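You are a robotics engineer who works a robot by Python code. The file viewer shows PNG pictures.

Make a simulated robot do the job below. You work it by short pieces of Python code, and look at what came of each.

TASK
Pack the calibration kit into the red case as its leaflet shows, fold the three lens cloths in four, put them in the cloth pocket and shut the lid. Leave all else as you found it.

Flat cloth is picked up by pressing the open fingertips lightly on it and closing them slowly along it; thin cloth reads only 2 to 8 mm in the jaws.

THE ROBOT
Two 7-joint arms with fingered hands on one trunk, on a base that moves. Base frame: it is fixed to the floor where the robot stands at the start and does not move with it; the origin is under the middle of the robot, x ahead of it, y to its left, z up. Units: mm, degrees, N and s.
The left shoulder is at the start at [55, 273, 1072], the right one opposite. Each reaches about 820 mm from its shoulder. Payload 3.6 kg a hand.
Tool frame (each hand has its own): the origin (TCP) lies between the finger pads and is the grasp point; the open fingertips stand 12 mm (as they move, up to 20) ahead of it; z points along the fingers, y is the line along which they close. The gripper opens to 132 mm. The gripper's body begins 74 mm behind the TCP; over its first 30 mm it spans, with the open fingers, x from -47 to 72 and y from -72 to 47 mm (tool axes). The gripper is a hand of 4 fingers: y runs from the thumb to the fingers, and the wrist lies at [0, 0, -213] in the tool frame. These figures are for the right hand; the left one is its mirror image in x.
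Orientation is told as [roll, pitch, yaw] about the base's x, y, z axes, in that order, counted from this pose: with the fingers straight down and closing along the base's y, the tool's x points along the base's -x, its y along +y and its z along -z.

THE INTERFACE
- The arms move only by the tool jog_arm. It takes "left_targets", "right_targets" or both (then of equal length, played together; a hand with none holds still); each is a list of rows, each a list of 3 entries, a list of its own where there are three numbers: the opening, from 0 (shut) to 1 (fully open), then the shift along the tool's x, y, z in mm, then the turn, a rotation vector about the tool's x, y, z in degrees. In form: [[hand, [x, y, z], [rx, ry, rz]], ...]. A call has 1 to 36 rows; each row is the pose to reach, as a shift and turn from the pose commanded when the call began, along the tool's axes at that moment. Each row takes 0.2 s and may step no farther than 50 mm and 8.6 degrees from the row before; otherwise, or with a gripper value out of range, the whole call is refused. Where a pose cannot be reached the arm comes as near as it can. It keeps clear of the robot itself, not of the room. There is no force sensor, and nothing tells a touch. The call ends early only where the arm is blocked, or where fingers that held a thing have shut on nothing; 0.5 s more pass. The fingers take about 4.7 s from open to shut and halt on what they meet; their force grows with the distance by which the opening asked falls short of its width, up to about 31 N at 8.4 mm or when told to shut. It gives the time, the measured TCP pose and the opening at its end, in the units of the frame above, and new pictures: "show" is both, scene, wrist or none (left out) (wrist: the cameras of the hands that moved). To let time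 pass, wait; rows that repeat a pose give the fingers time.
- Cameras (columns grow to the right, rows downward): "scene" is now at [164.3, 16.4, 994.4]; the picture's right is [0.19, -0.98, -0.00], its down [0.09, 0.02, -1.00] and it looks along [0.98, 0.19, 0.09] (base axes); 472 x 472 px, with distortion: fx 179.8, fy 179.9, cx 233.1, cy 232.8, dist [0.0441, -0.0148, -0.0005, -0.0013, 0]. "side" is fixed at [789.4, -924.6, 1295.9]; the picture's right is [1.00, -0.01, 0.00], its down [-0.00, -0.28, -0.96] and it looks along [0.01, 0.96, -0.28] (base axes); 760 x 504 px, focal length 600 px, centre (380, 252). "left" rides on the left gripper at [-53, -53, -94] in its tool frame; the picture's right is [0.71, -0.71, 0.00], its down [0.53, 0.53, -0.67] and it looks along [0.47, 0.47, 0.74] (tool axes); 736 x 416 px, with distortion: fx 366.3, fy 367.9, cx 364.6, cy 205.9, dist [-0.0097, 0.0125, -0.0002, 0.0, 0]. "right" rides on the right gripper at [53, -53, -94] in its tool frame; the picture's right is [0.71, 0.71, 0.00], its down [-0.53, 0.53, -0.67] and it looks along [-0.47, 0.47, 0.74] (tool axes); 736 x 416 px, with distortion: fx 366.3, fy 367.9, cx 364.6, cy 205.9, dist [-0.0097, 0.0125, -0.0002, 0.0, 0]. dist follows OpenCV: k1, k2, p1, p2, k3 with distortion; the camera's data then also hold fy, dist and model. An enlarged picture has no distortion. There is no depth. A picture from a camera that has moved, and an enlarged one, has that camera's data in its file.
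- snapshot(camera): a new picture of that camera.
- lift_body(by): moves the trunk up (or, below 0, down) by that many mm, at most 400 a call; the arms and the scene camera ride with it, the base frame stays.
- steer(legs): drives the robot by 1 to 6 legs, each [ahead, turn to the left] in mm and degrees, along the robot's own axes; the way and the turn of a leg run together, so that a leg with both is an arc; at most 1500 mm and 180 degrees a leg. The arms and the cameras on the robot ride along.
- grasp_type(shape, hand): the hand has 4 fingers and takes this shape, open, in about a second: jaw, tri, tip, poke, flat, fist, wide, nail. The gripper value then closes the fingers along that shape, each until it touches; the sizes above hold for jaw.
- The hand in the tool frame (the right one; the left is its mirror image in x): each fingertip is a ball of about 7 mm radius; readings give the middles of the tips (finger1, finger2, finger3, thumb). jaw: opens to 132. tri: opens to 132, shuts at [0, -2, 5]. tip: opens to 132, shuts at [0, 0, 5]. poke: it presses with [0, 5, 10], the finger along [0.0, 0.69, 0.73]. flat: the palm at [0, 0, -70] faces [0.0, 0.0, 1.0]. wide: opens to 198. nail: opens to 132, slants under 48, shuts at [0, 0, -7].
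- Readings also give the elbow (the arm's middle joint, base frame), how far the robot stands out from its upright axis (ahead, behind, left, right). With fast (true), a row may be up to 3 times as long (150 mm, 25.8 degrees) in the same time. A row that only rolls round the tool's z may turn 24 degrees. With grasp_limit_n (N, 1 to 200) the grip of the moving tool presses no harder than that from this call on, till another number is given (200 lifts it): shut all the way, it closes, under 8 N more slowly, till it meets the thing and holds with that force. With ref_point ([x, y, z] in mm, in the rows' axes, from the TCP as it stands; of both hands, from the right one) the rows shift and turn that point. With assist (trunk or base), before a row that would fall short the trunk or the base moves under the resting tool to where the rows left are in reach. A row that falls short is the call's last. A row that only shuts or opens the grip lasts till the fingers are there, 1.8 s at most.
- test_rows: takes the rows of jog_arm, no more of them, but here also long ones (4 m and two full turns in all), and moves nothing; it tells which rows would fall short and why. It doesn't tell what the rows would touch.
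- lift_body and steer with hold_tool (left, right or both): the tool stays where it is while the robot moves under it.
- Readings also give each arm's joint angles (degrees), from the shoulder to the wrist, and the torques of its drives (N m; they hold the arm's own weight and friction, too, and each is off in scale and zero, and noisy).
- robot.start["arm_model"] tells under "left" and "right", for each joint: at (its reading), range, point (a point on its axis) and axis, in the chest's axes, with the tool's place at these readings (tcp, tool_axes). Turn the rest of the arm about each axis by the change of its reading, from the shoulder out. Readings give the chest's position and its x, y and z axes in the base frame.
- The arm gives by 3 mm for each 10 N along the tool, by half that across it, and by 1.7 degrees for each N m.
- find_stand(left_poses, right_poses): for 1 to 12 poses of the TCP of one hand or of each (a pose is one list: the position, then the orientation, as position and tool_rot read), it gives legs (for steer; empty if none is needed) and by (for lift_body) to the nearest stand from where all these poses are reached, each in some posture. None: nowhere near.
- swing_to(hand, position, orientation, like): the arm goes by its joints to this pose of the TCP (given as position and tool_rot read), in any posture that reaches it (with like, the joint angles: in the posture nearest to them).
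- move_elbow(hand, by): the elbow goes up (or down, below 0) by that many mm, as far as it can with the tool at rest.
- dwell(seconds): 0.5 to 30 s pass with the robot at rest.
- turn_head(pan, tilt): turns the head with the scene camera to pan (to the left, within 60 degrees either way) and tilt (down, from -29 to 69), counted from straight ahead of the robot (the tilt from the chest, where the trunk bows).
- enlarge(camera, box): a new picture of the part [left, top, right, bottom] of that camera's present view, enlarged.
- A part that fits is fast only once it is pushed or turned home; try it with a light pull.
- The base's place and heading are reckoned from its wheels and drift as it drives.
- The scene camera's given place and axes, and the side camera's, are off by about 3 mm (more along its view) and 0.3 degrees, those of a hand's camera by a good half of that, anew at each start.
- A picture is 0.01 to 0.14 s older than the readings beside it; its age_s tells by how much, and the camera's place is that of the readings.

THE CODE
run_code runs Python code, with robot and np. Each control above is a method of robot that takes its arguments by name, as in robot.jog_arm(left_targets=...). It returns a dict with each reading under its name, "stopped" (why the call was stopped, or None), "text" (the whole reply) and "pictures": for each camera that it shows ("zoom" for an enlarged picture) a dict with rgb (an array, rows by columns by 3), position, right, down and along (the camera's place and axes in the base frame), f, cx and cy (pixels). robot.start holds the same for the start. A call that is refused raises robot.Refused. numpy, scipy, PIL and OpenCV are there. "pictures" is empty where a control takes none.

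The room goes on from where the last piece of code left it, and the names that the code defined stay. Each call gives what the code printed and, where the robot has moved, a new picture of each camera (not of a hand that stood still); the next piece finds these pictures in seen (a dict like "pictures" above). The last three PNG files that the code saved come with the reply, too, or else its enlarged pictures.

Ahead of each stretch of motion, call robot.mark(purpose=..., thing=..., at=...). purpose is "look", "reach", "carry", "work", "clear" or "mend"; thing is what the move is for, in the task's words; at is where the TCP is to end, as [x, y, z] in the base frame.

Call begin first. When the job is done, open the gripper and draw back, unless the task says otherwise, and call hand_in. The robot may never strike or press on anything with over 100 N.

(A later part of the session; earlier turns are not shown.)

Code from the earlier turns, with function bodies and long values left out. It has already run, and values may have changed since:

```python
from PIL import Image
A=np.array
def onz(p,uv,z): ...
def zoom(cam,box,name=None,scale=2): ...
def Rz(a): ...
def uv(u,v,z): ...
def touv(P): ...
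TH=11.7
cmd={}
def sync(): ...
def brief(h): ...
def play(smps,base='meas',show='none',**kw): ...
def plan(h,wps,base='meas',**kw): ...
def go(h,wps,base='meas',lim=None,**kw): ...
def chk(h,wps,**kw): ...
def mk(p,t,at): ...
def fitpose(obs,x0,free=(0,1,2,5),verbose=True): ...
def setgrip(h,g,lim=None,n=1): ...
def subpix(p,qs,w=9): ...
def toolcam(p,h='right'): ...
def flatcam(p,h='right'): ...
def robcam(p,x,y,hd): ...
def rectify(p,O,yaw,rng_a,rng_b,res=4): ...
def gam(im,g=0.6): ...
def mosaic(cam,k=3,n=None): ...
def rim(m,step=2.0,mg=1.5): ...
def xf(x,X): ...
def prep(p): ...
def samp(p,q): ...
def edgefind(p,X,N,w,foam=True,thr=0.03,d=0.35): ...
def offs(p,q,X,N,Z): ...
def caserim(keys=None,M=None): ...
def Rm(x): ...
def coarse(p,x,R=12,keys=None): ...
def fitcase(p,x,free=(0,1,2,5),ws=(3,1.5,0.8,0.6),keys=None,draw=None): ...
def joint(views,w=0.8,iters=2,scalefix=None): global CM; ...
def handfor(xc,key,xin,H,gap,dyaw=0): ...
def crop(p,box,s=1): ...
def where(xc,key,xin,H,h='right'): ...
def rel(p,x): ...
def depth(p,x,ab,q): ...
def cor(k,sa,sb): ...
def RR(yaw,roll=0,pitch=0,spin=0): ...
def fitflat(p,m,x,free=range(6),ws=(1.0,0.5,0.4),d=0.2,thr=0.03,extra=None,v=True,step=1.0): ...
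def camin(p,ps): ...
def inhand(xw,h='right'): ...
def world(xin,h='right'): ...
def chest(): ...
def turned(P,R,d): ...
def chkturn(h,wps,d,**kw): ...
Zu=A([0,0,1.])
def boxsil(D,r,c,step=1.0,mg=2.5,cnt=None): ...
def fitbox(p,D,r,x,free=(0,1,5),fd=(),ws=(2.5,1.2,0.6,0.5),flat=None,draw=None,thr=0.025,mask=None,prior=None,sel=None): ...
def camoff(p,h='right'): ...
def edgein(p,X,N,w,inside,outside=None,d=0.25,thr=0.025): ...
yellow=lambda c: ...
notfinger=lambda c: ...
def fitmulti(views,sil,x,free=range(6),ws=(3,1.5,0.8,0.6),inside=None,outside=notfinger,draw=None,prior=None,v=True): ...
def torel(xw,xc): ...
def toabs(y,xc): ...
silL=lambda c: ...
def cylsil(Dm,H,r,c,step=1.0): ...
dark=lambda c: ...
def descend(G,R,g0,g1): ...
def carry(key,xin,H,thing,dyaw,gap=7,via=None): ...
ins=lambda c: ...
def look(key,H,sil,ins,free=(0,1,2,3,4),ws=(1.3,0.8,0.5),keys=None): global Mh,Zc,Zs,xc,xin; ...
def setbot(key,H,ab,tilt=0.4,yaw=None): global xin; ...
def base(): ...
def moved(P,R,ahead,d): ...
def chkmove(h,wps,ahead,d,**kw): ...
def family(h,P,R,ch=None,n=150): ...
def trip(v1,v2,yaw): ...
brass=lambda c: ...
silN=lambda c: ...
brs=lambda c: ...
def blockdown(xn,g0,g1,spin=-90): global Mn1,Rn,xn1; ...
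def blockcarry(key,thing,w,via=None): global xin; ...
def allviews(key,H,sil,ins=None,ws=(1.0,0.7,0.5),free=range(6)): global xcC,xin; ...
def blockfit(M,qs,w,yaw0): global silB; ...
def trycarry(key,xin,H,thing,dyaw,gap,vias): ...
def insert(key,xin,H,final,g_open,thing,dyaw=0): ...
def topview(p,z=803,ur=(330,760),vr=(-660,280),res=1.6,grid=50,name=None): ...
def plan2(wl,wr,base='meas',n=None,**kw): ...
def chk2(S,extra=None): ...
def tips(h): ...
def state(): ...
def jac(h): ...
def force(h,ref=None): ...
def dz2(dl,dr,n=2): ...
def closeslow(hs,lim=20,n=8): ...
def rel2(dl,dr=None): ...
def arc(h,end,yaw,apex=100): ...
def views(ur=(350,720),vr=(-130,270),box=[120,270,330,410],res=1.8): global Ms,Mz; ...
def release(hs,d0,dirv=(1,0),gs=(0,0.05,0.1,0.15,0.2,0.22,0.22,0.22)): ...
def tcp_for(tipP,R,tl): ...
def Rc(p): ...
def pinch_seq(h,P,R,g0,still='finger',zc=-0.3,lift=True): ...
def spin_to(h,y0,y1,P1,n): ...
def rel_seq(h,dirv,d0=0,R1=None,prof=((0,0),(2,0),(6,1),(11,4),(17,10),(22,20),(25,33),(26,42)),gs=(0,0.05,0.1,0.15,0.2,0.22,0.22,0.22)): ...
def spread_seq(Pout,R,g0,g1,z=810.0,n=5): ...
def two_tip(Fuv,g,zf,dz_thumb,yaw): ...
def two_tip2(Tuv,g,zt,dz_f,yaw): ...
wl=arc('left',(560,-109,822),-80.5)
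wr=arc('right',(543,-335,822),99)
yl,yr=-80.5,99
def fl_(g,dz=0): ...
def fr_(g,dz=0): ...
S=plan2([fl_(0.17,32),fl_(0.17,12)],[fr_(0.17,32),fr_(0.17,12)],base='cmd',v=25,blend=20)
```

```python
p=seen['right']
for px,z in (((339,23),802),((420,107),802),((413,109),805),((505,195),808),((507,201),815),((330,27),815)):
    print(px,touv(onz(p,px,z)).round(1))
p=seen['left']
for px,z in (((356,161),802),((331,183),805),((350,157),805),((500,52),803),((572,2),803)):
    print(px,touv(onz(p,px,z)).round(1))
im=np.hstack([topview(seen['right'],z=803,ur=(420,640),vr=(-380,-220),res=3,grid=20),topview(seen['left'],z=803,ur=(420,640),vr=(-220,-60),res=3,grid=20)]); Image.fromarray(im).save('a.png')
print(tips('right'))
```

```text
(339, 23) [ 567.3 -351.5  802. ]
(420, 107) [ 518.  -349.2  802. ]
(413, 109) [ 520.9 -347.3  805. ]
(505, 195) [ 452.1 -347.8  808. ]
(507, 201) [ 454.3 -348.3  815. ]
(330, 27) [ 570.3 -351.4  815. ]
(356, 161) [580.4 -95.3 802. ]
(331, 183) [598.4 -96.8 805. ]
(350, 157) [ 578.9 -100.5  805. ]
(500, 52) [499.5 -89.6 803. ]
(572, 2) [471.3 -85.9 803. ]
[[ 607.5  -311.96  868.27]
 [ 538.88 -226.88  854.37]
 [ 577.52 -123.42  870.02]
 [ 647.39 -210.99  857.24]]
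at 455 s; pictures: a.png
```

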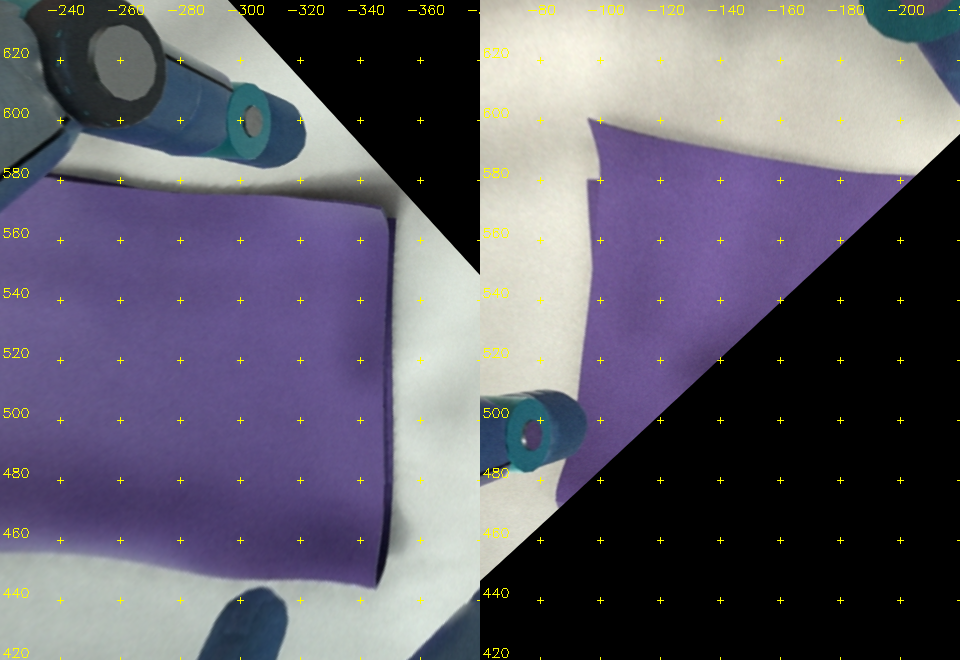

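```python
y2=9.7; R2=RR(y2,0.4); P2=uv(513,-311,809.3)
wl=[(uv(535,-60,905),RR(-80.5),None),(uv(470,60,940),RR(-80.5),0.21)]
wr=[(P2+Zu*40,R2,0.31),(P2+Zu*18,R2,0.31)]
S=plan2(wl,wr,base='cmd',v=40,blend=20)
for dz in (9,4,1,0):
    S['right'].append((P2+Zu*dz,R2,0.31)); S['left'].append(S['left'][-1])
print(len(S['left']))
if chk2(S):
    mk('reach','purple lens cloth',P2)
    play(S,'cmd'); state()
```

```text
19
['every row is in reach']
left t 459.3 pos [447.3, 154.0, 939.9] rot [0.0, 0.0, -80.6] w 28.3 q [93.0, 76.2, -88.9, 139.9, -85.5, 73.9, -80.0] stopped None
right t 459.3 pos [565.6, -200.1, 813.1] rot [-0.1, -0.1, 9.8] w 41.2 q [70.1, 27.7, -69.2, 82.1, 72.8, -86.6, -43.1] stopped None
left uv [469.2  60.1 939.9] cmd z 940.0 w 28.3 [[-94.2, 0.2, -7.8], [-0.6, 20.5, 5.1], [94.2, 0.6, -7.8], [-0.2, -21.0, 5.4]] [9.42, 2.53, 4.66, -0.7, 0.03, -0.02, 0.02]
right uv [ 513.3 -310.6  813.1] cmd z 809.3 w 41.2 [[96.2, 0.1, -8.7], [0.1, 26.7, 5.1], [-96.1, 0.3, -9.2], [-0.2, -27.0, 4.7]] [10.81, 2.88, 3.35, 1.53, 0.04, 0.07, -0.04]
at 459 s; pictures: scene, right, left, side
```

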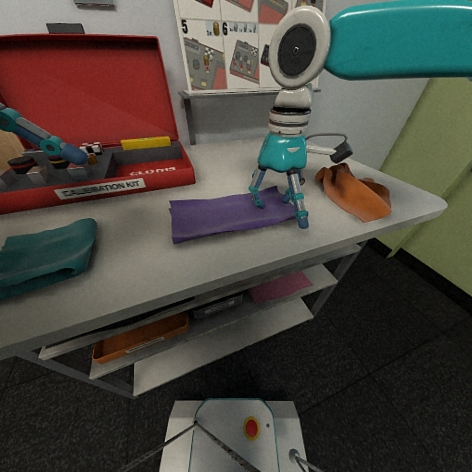

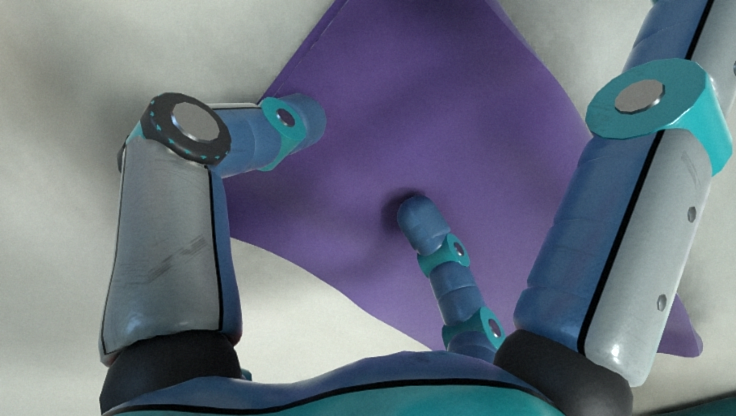

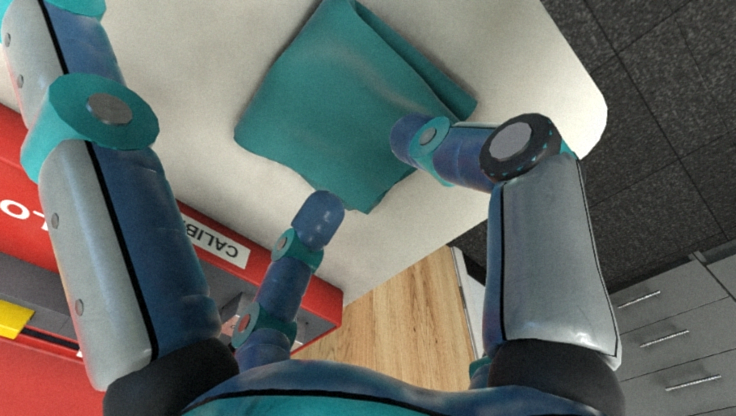

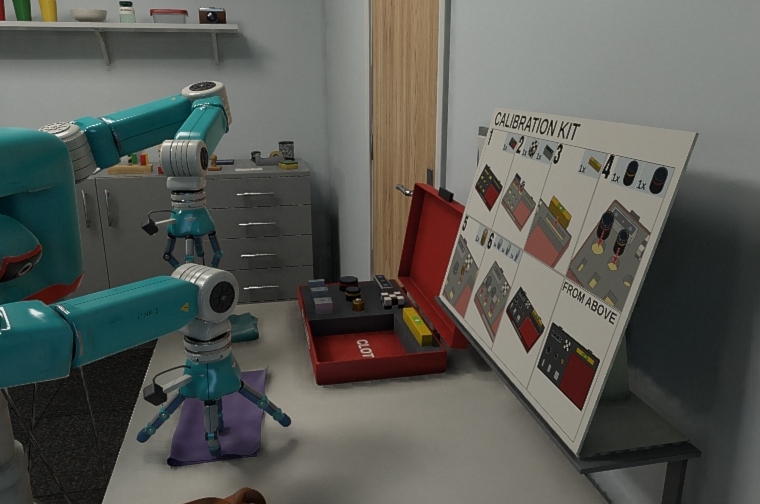

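```python
mk('work','purple lens cloth',P2+Zu*41)
S=[(P2,R2,float(g)) for g in np.arange(0.285,0.099,-0.025)]+[(P2,R2,0.1),(P2+Zu*1,R2,0.05),(P2+Zu*3,R2,0.0),(P2+Zu*10,R2,0.0),(P2+Zu*24,R2,0.0),(P2+Zu*36,R2,0.0),(P2+Zu*41,R2,0.0)]
play({'right':S},'cmd',grasp_limit_n=20); state()
views(ur=(380,680),vr=(-420,0),box=[120,360,300,490])
```

```text
right t 463.7 pos [565.3, -200.8, 850.7] rot [0.2, -0.1, 9.8] w 13.4 q [73.8, 30.0, -68.1, 85.2, 76.9, -89.2, -41.6] stopped None
left uv [469.6  59.8 940.1] cmd z 940.0 w 28.3 [[-94.2, 0.2, -7.8], [-0.6, 20.5, 5.1], [94.2, 0.6, -7.8], [-0.2, -21.0, 5.4]] [9.42, 2.38, 4.57, -0.62, -0.06, -0.04, 0.01]
right uv [ 512.8 -311.3  850.7] cmd z 850.3 w 13.4 [[78.1, 0.0, 2.9], [-0.3, 6.0, 1.0], [-81.1, -0.2, 2.3], [0.1, -7.0, 2.0]] [14.01, 4.57, 5.64, 1.44, -0.06, -0.19, -0.12]
at 465 s; pictures: scene, right, side, b.png, a.png
```

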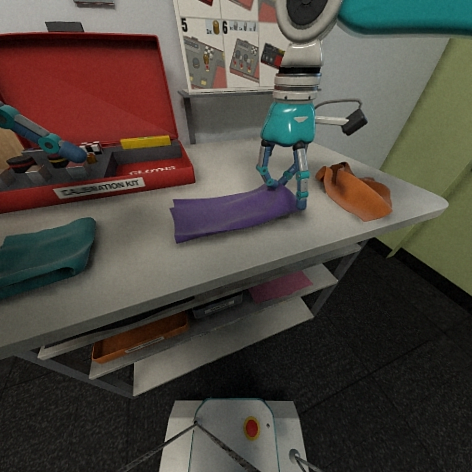

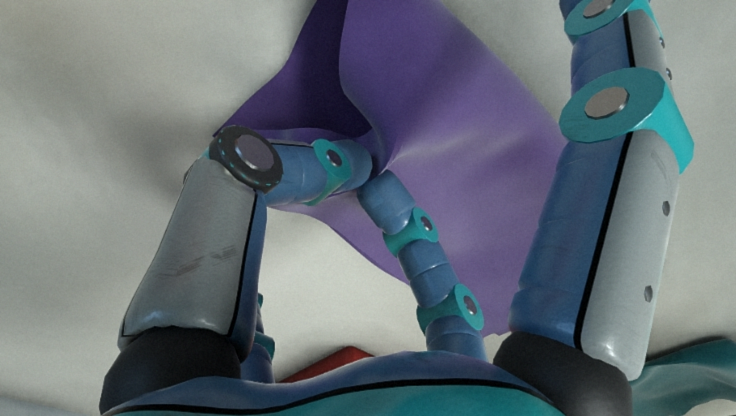

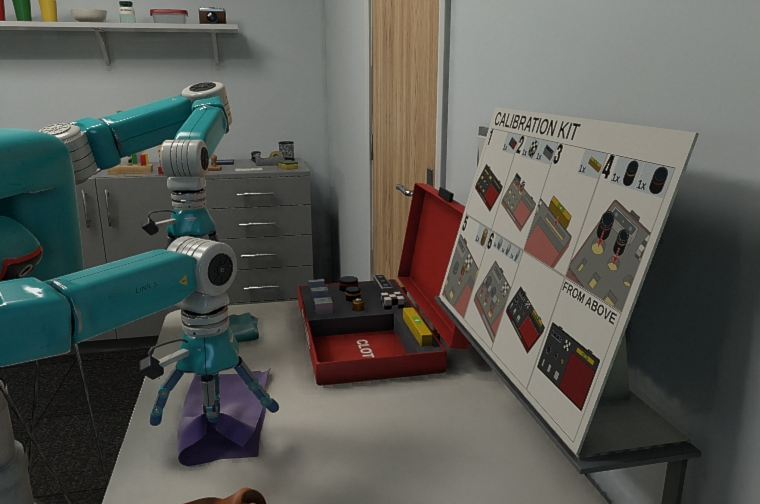

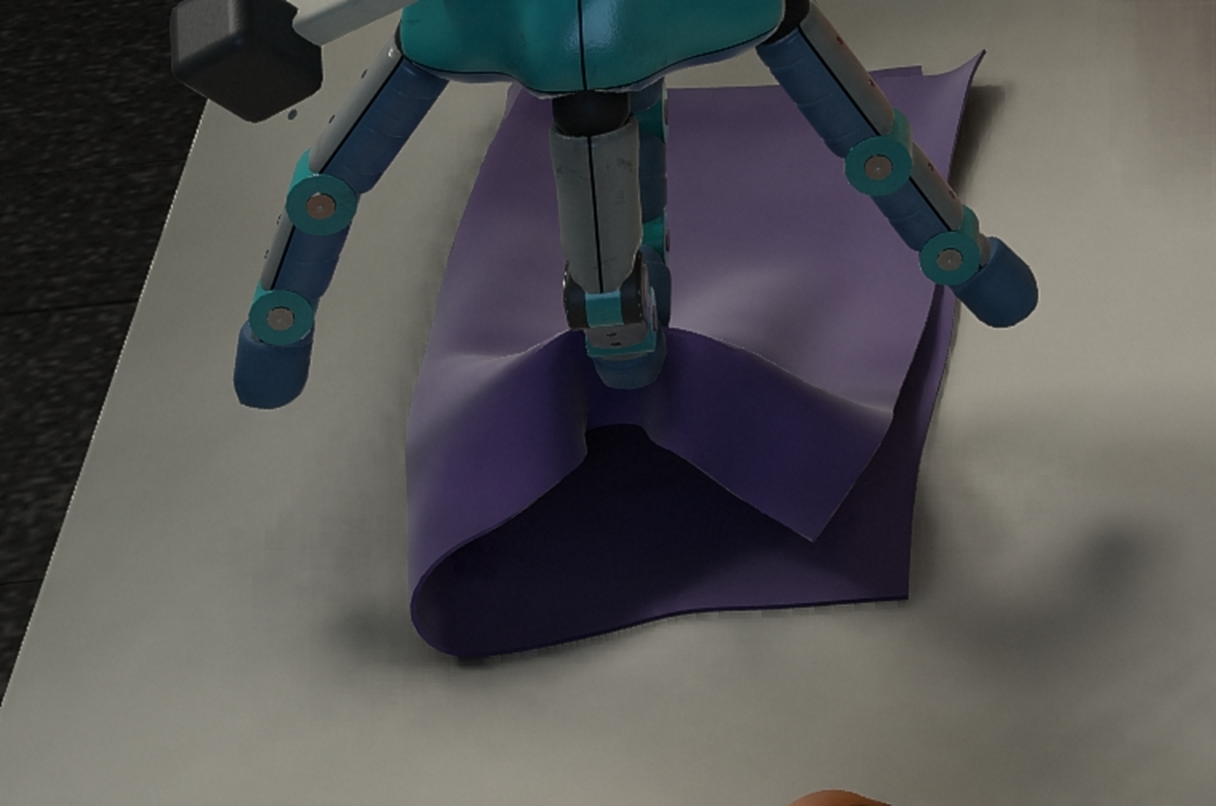

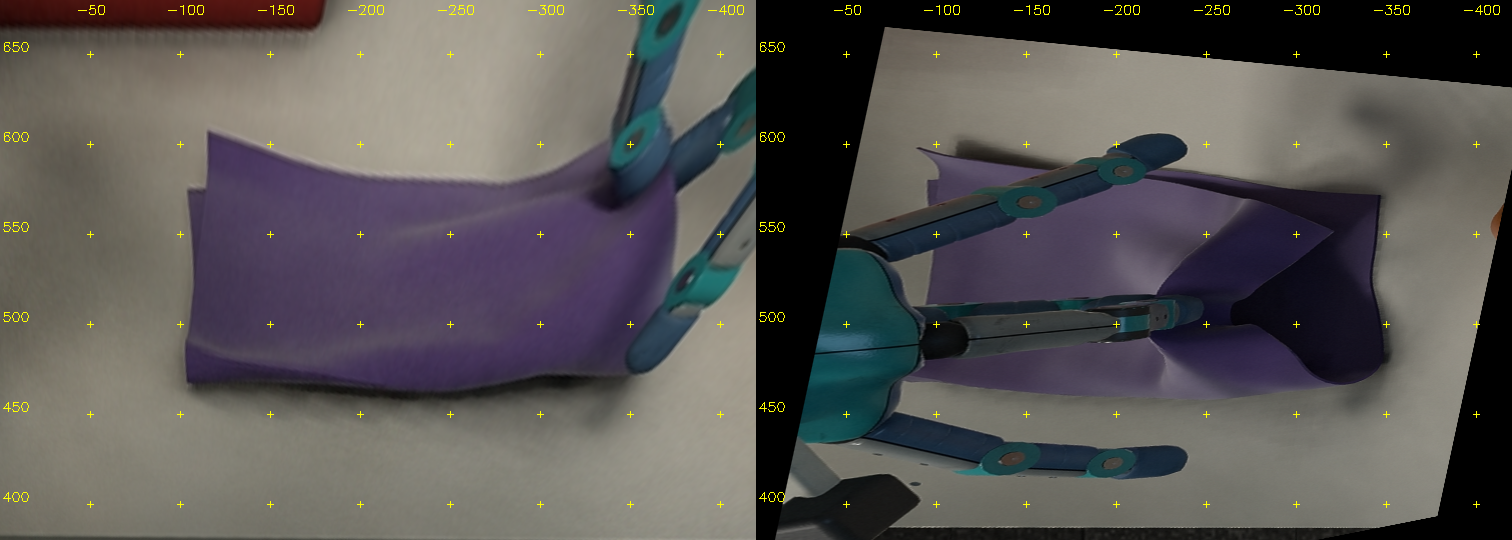

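```python
R2=RR(y2,0.15); d2=R2@A([0,1,0.]); d2[2]=0
Pb=uv(513,-311,811.5)
S=[(Pb+Zu*dz,R2,0.0) for dz in (33,20,9,3)]+[(Pb+Zu*dz,R2,g) for dz,g in ((1,0.06),(0,0.12),(0,0.17),(0,0.22),(0,0.27),(0,0.31))]
for g in (0.345,0.38,0.41,0.44): S.append((Pb+d2*66*(g-0.31)+Zu*0.5,R2,g))
P2=S[-1][0].copy(); P2[2]=807.8
S+=[(P2+Zu*2,R2,0.44),(P2,R2,0.44)]
mk('mend','purple lens cloth',P2)
play({'right':S},'cmd'); state()
views(ur=(380,680),vr=(-420,0),box=[120,360,300,490])
```

```text
right t 468.8 pos [564.3, -192.1, 813.1] rot [0.1, -0.2, 9.8] w 56.3 q [71.0, 27.1, -70.2, 82.1, 73.6, -86.0, -42.1] stopped None
left uv [468.9  60.2 940.1] cmd z 940.0 w 28.3 [[-94.2, 0.2, -7.8], [-0.6, 20.5, 5.1], [94.2, 0.6, -7.8], [-0.2, -21.0, 5.4]] [9.45, 2.24, 4.73, -0.56, 0.02, 0.0, 0.04]
right uv [ 513.6 -302.5  813.1] cmd z 807.8 w 56.3 [[93.1, 0.4, -6.5], [-0.9, 33.2, 5.3], [-96.0, -0.3, -9.1], [0.4, -34.8, 5.0]] [8.98, 3.35, 2.53, 1.28, -0.17, 0.21, -0.02]
at 469 s; pictures: scene, right, side, b.png, a.png
```

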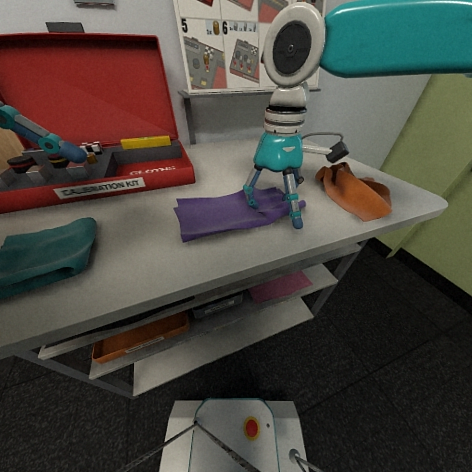

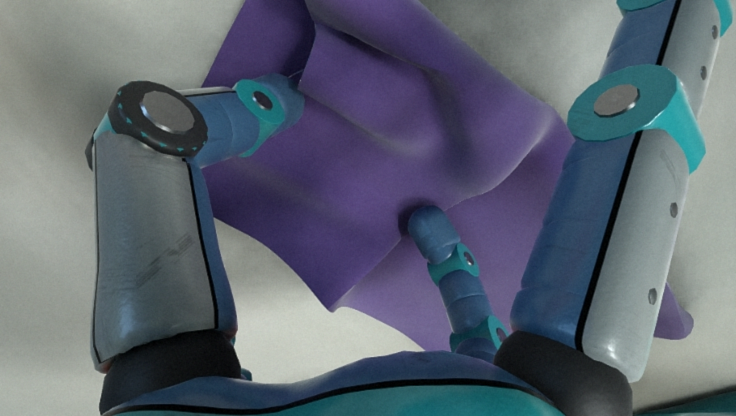

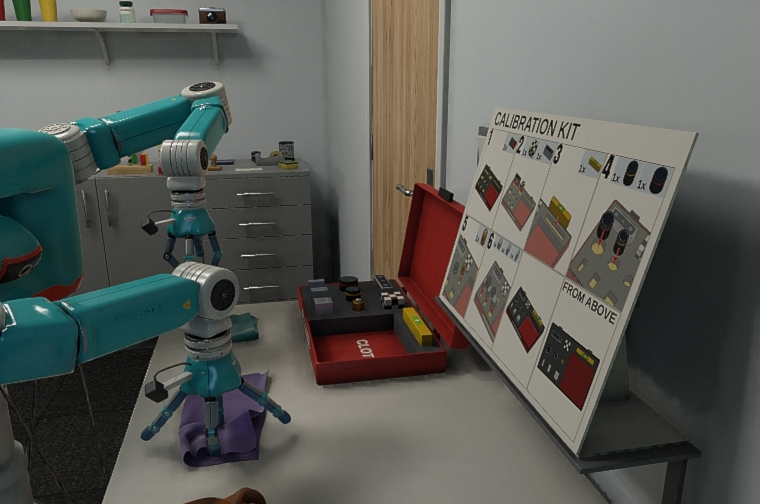

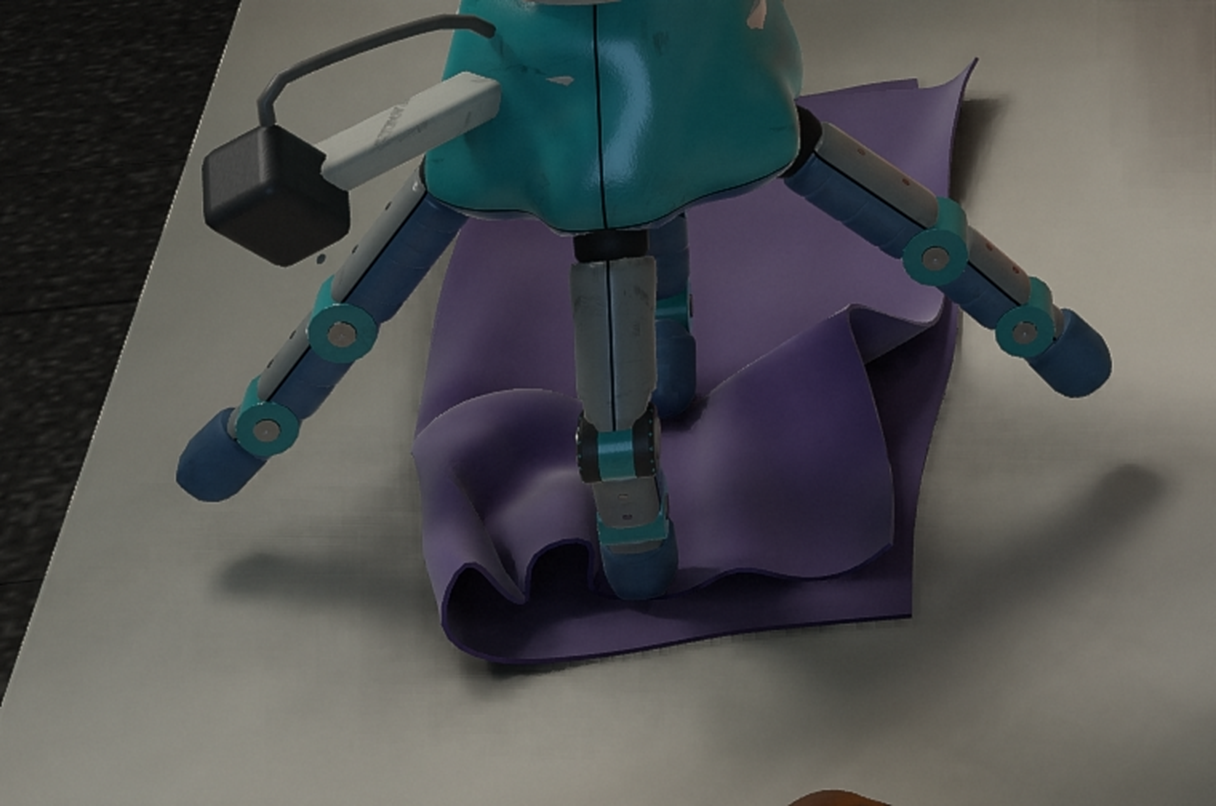

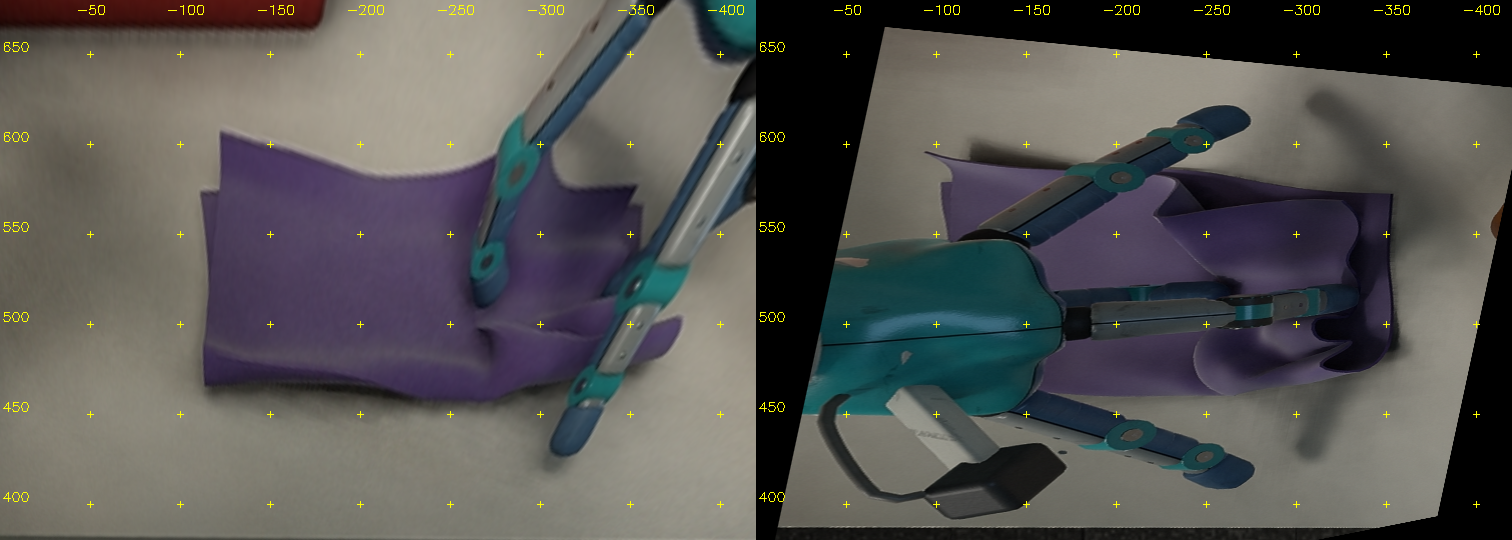

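```python
mk('mend','purple lens cloth',P2+Zu*50)
play({'right':[(P2+Zu*dz,R2,0.44) for dz in (6,18,34,46,50)]},'cmd'); state()
views(ur=(380,680),vr=(-420,0),box=[120,360,300,490])
```

```text
right t 470.1 pos [564.3, -192.1, 858.1] rot [0.2, 0.0, 9.8] w 59.4 q [74.3, 29.0, -67.2, 85.1, 76.9, -90.4, -40.7] stopped None
left uv [469.7  59.9 940.2] cmd z 940.0 w 28.3 [[-94.2, 0.2, -7.8], [-0.6, 20.5, 5.1], [94.2, 0.6, -7.8], [-0.2, -21.0, 5.4]] [9.47, 2.6, 4.78, -0.54, 0.0, -0.03, 0.03]
right uv [ 513.6 -302.5  858.1] cmd z 857.8 w 59.4 [[93.1, 0.4, -6.5], [-0.2, 36.0, 5.6], [-96.0, -0.3, -9.1], [0.3, -36.2, 5.6]] [14.04, 4.29, 5.34, 1.65, -0.05, -0.23, -0.06]
at 470 s; pictures: scene, right, side, b.png, a.png
```

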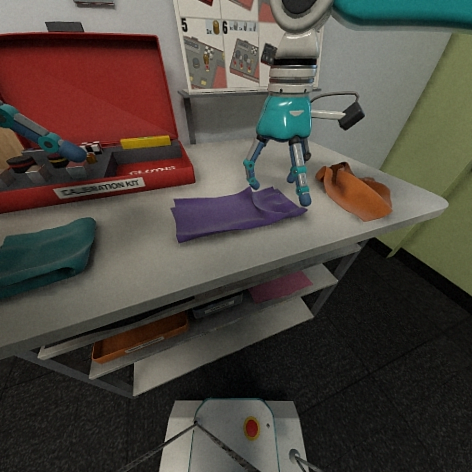

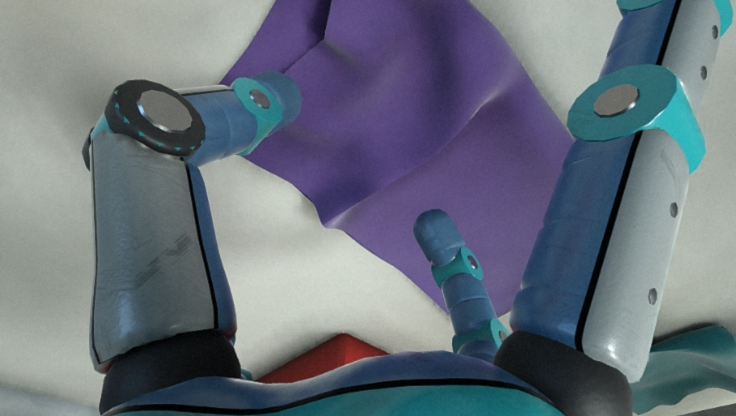

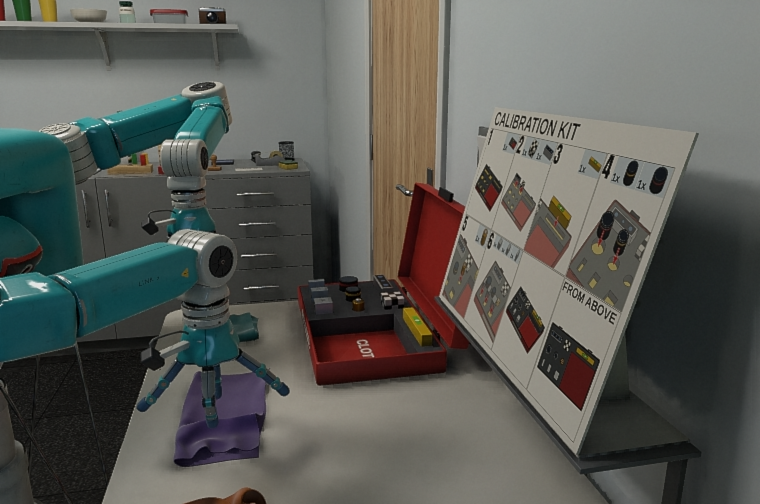

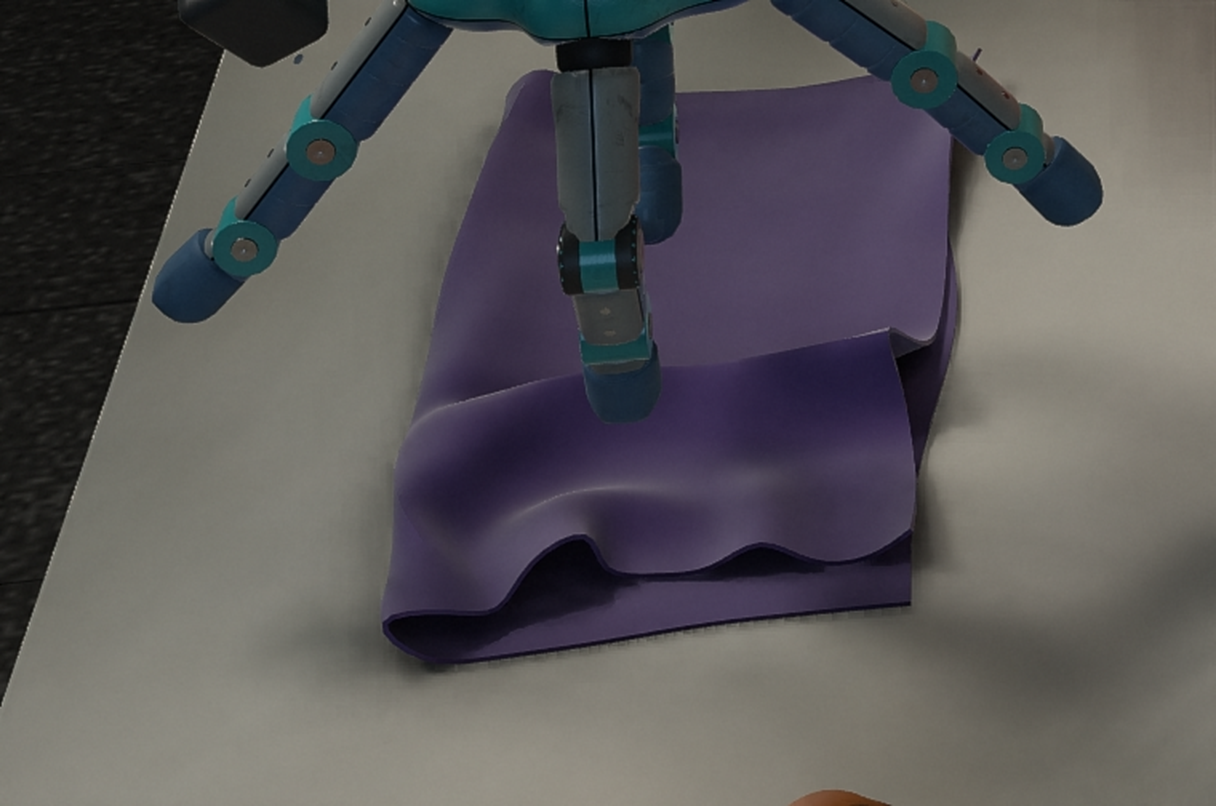

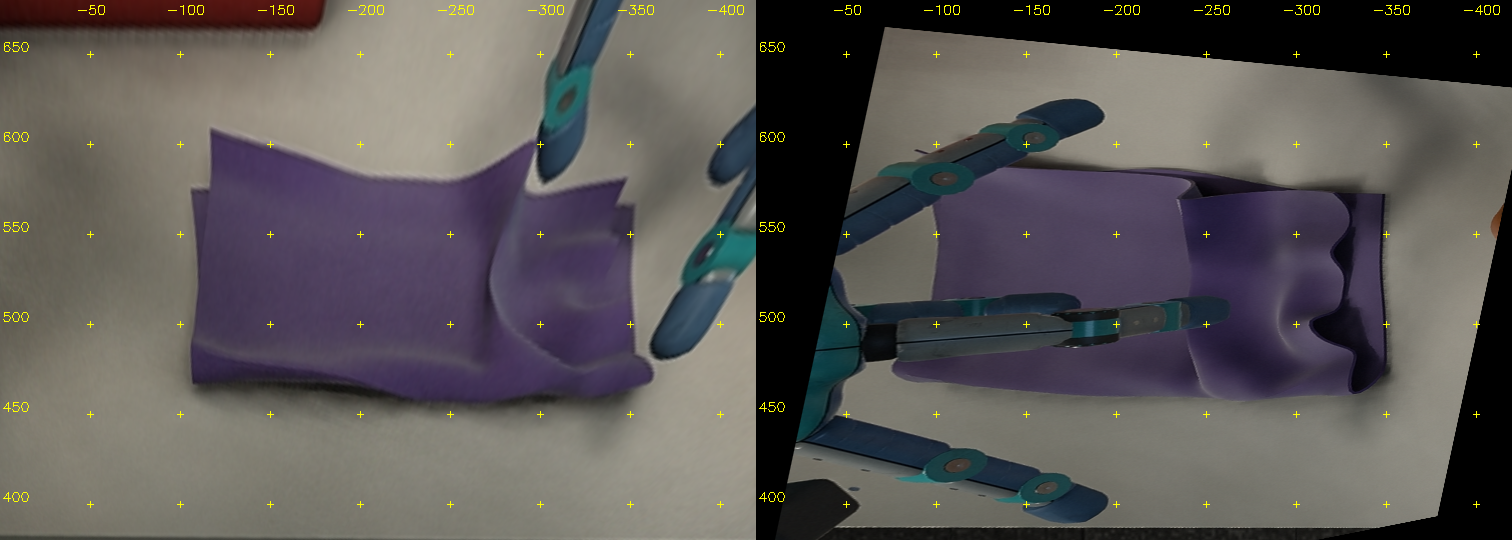

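```python
def fs(g,dz=0): return two_tip((532,-238),g,806.5+dz,0.5,y2)
g0=0.42
S=plan('right',[fs(g0,32),fs(g0,16)],'cmd',v=22,blend=10)+[fs(g0,8),fs(g0,3),fs(g0)]+[fs(g) for g in np.linspace(g0,0.62,8)[1:]]+[fs(0.62),fs(0.62,5),fs(0.62,16),fs(0.62,30),fs(0.62,36)]
mk('mend','purple lens cloth',S[-1][0])
play({'right':S},'cmd'); state()
views(ur=(380,680),vr=(-420,0),box=[120,360,300,490])
```

```text
right t 474.6 pos [577.7, -172.4, 848.4] rot [-0.5, 0.0, 9.8] w 81.2 q [75.1, 23.9, -67.8, 78.5, 75.3, -90.0, -42.1] stopped None
left uv [469.6  59.9 940.1] cmd z 940.0 w 28.3 [[-94.2, 0.2, -7.8], [-0.6, 20.5, 5.1], [94.2, 0.6, -7.8], [-0.2, -21.0, 5.4]] [9.48, 2.69, 4.77, -0.68, 0.02, -0.02, 0.02]
right uv [ 530.7 -286.   848.4] cmd z 847.7 w 81.2 [[96.2, 0.0, -8.8], [0.4, 47.7, 4.9], [-97.0, 0.0, -10.1], [-0.4, -47.4, 5.5]] [14.38, 3.74, 5.65, 1.25, -0.05, -0.23, -0.14]
at 475 s; pictures: scene, right, side, b.png, a.png
```

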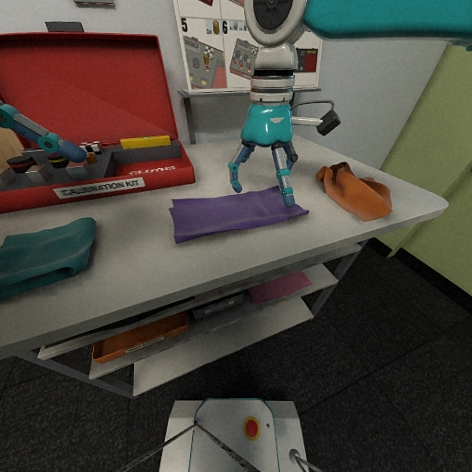

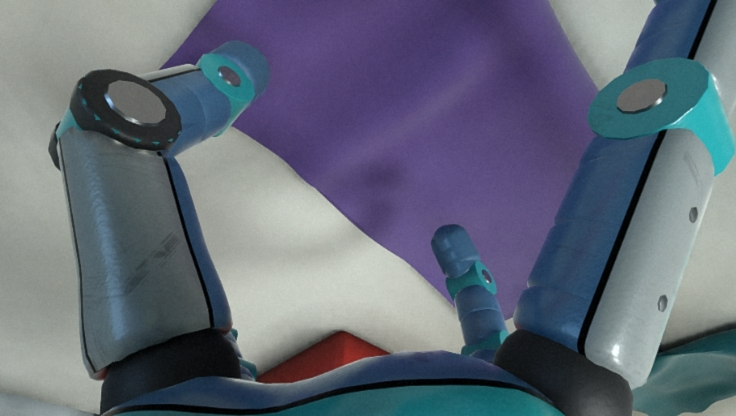

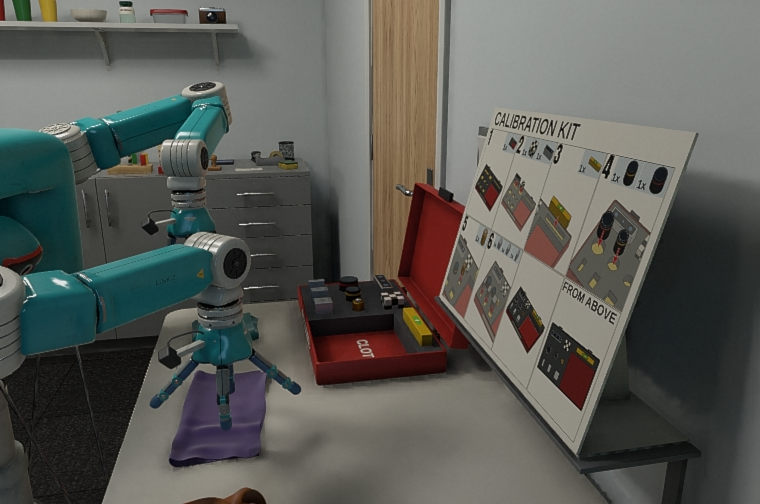

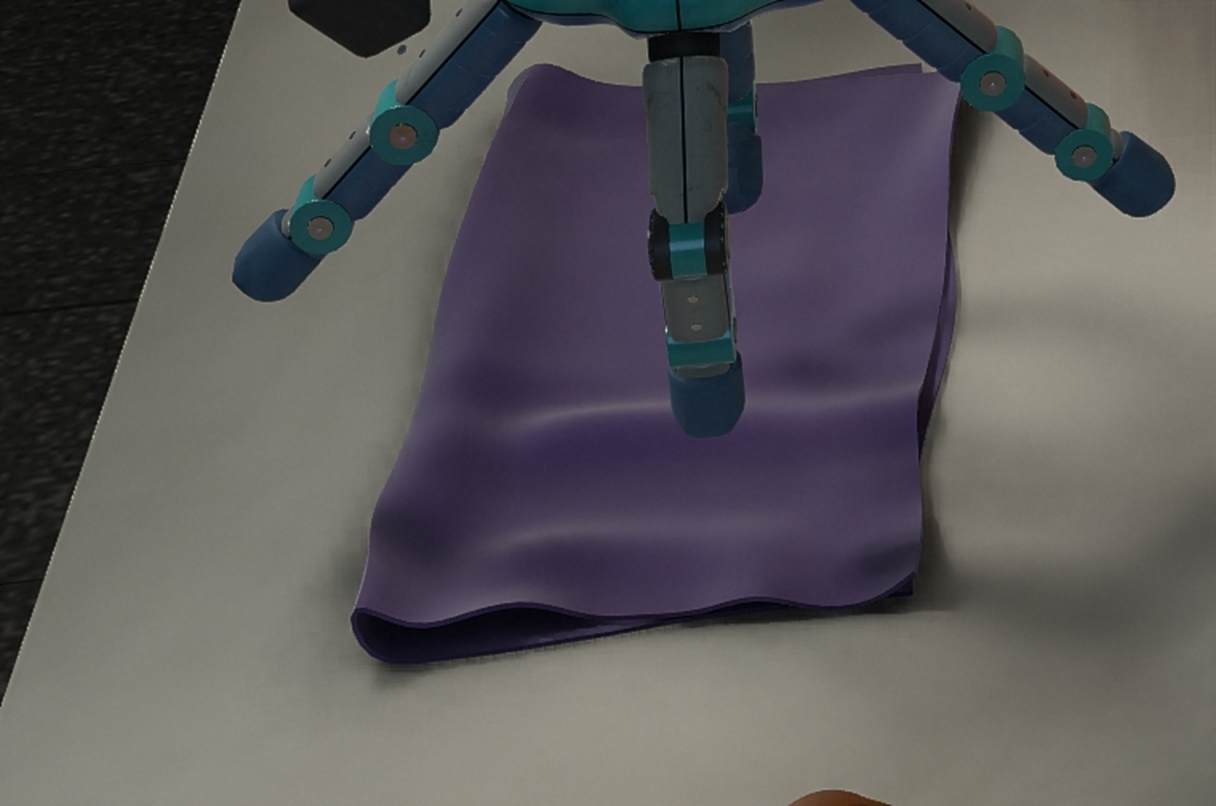

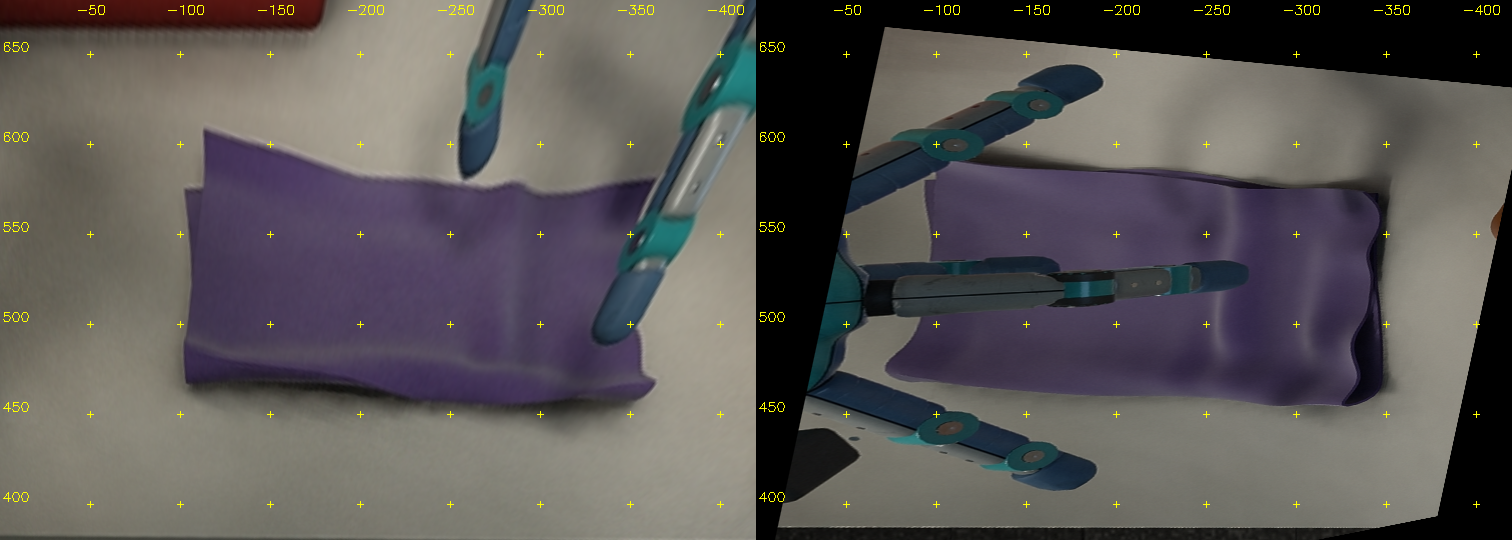

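```python
g0=0.44; R2=RR(y2,0.1); P2=uv(505,-340+7+66*g0,808.0)
S=plan('right',[(P2+Zu*30,R2,0.43),(P2+Zu*20,R2,0.43)],'cmd',n=5,blend=10)+[(P2+Zu*dz,R2,g0) for dz in (11,5,1,0)]
mk('reach','purple lens cloth',P2)
play({'right':S},'cmd'); state()
z0=zoom('side',[150,400,290,480],'c0.png',1.0)
S=[(P2,R2,float(g)) for g in np.arange(g0-0.025,0.1,-0.025)]+[(P2,R2,0.1),(P2,R2,0.1)]
play({'right':S},'cmd',grasp_limit_n=20); state()
views(ur=(380,680),vr=(-420,0),box=[150,400,290,480])
```

```text
right t 476.8 pos [556.1, -194.5, 813.0] rot [-0.2, -0.1, 9.7] w 58.0 q [70.5, 28.1, -70.2, 84.5, 73.3, -86.6, -40.6] stopped None
left uv [468.9  60.2 940.3] cmd z 940.0 w 28.3 [[-94.2, 0.2, -7.8], [-0.6, 20.5, 5.1], [94.2, 0.6, -7.8], [-0.2, -21.0, 5.4]] [9.44, 2.14, 4.63, -0.62, 0.01, -0.02, -0.01]
right uv [ 505.1 -303.2  813. ] cmd z 808.0 w 58.0 [[92.2, 0.1, -5.5], [0.3, 34.8, 4.5], [-92.0, -0.8, -6.9], [0.0, -35.9, 5.2]] [10.2, 2.52, 2.38, 0.9, -0.09, 0.23, -0.06]
right t 484.4 pos [556.6, -195.0, 813.1] rot [-0.1, -0.1, 9.7] w 12.3 q [70.4, 28.2, -70.1, 84.5, 73.3, -86.5, -40.7] stopped None
left uv [468.9  60.1 940.5] cmd z 940.0 w 28.3 [[-94.2, 0.2, -7.8], [-0.6, 20.5, 5.1], [94.2, 0.6, -7.8], [-0.2, -21.0, 5.4]] [9.47, 2.52, 4.67, -0.79, 0.03, -0.04, 0.01]
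right uv [ 505.5 -303.8  813.1] cmd z 808.0 w 12.3 [[96.0, -0.2, -9.1], [0.3, 12.2, 4.6], [-94.7, 0.4, -9.5], [-0.5, -10.9, 5.0]] [9.58, 2.56, 2.43, 1.9, 0.21, 0.26, -0.06]
at 484 s; pictures: scene, right, side, c0.png, b.png, a.png
```

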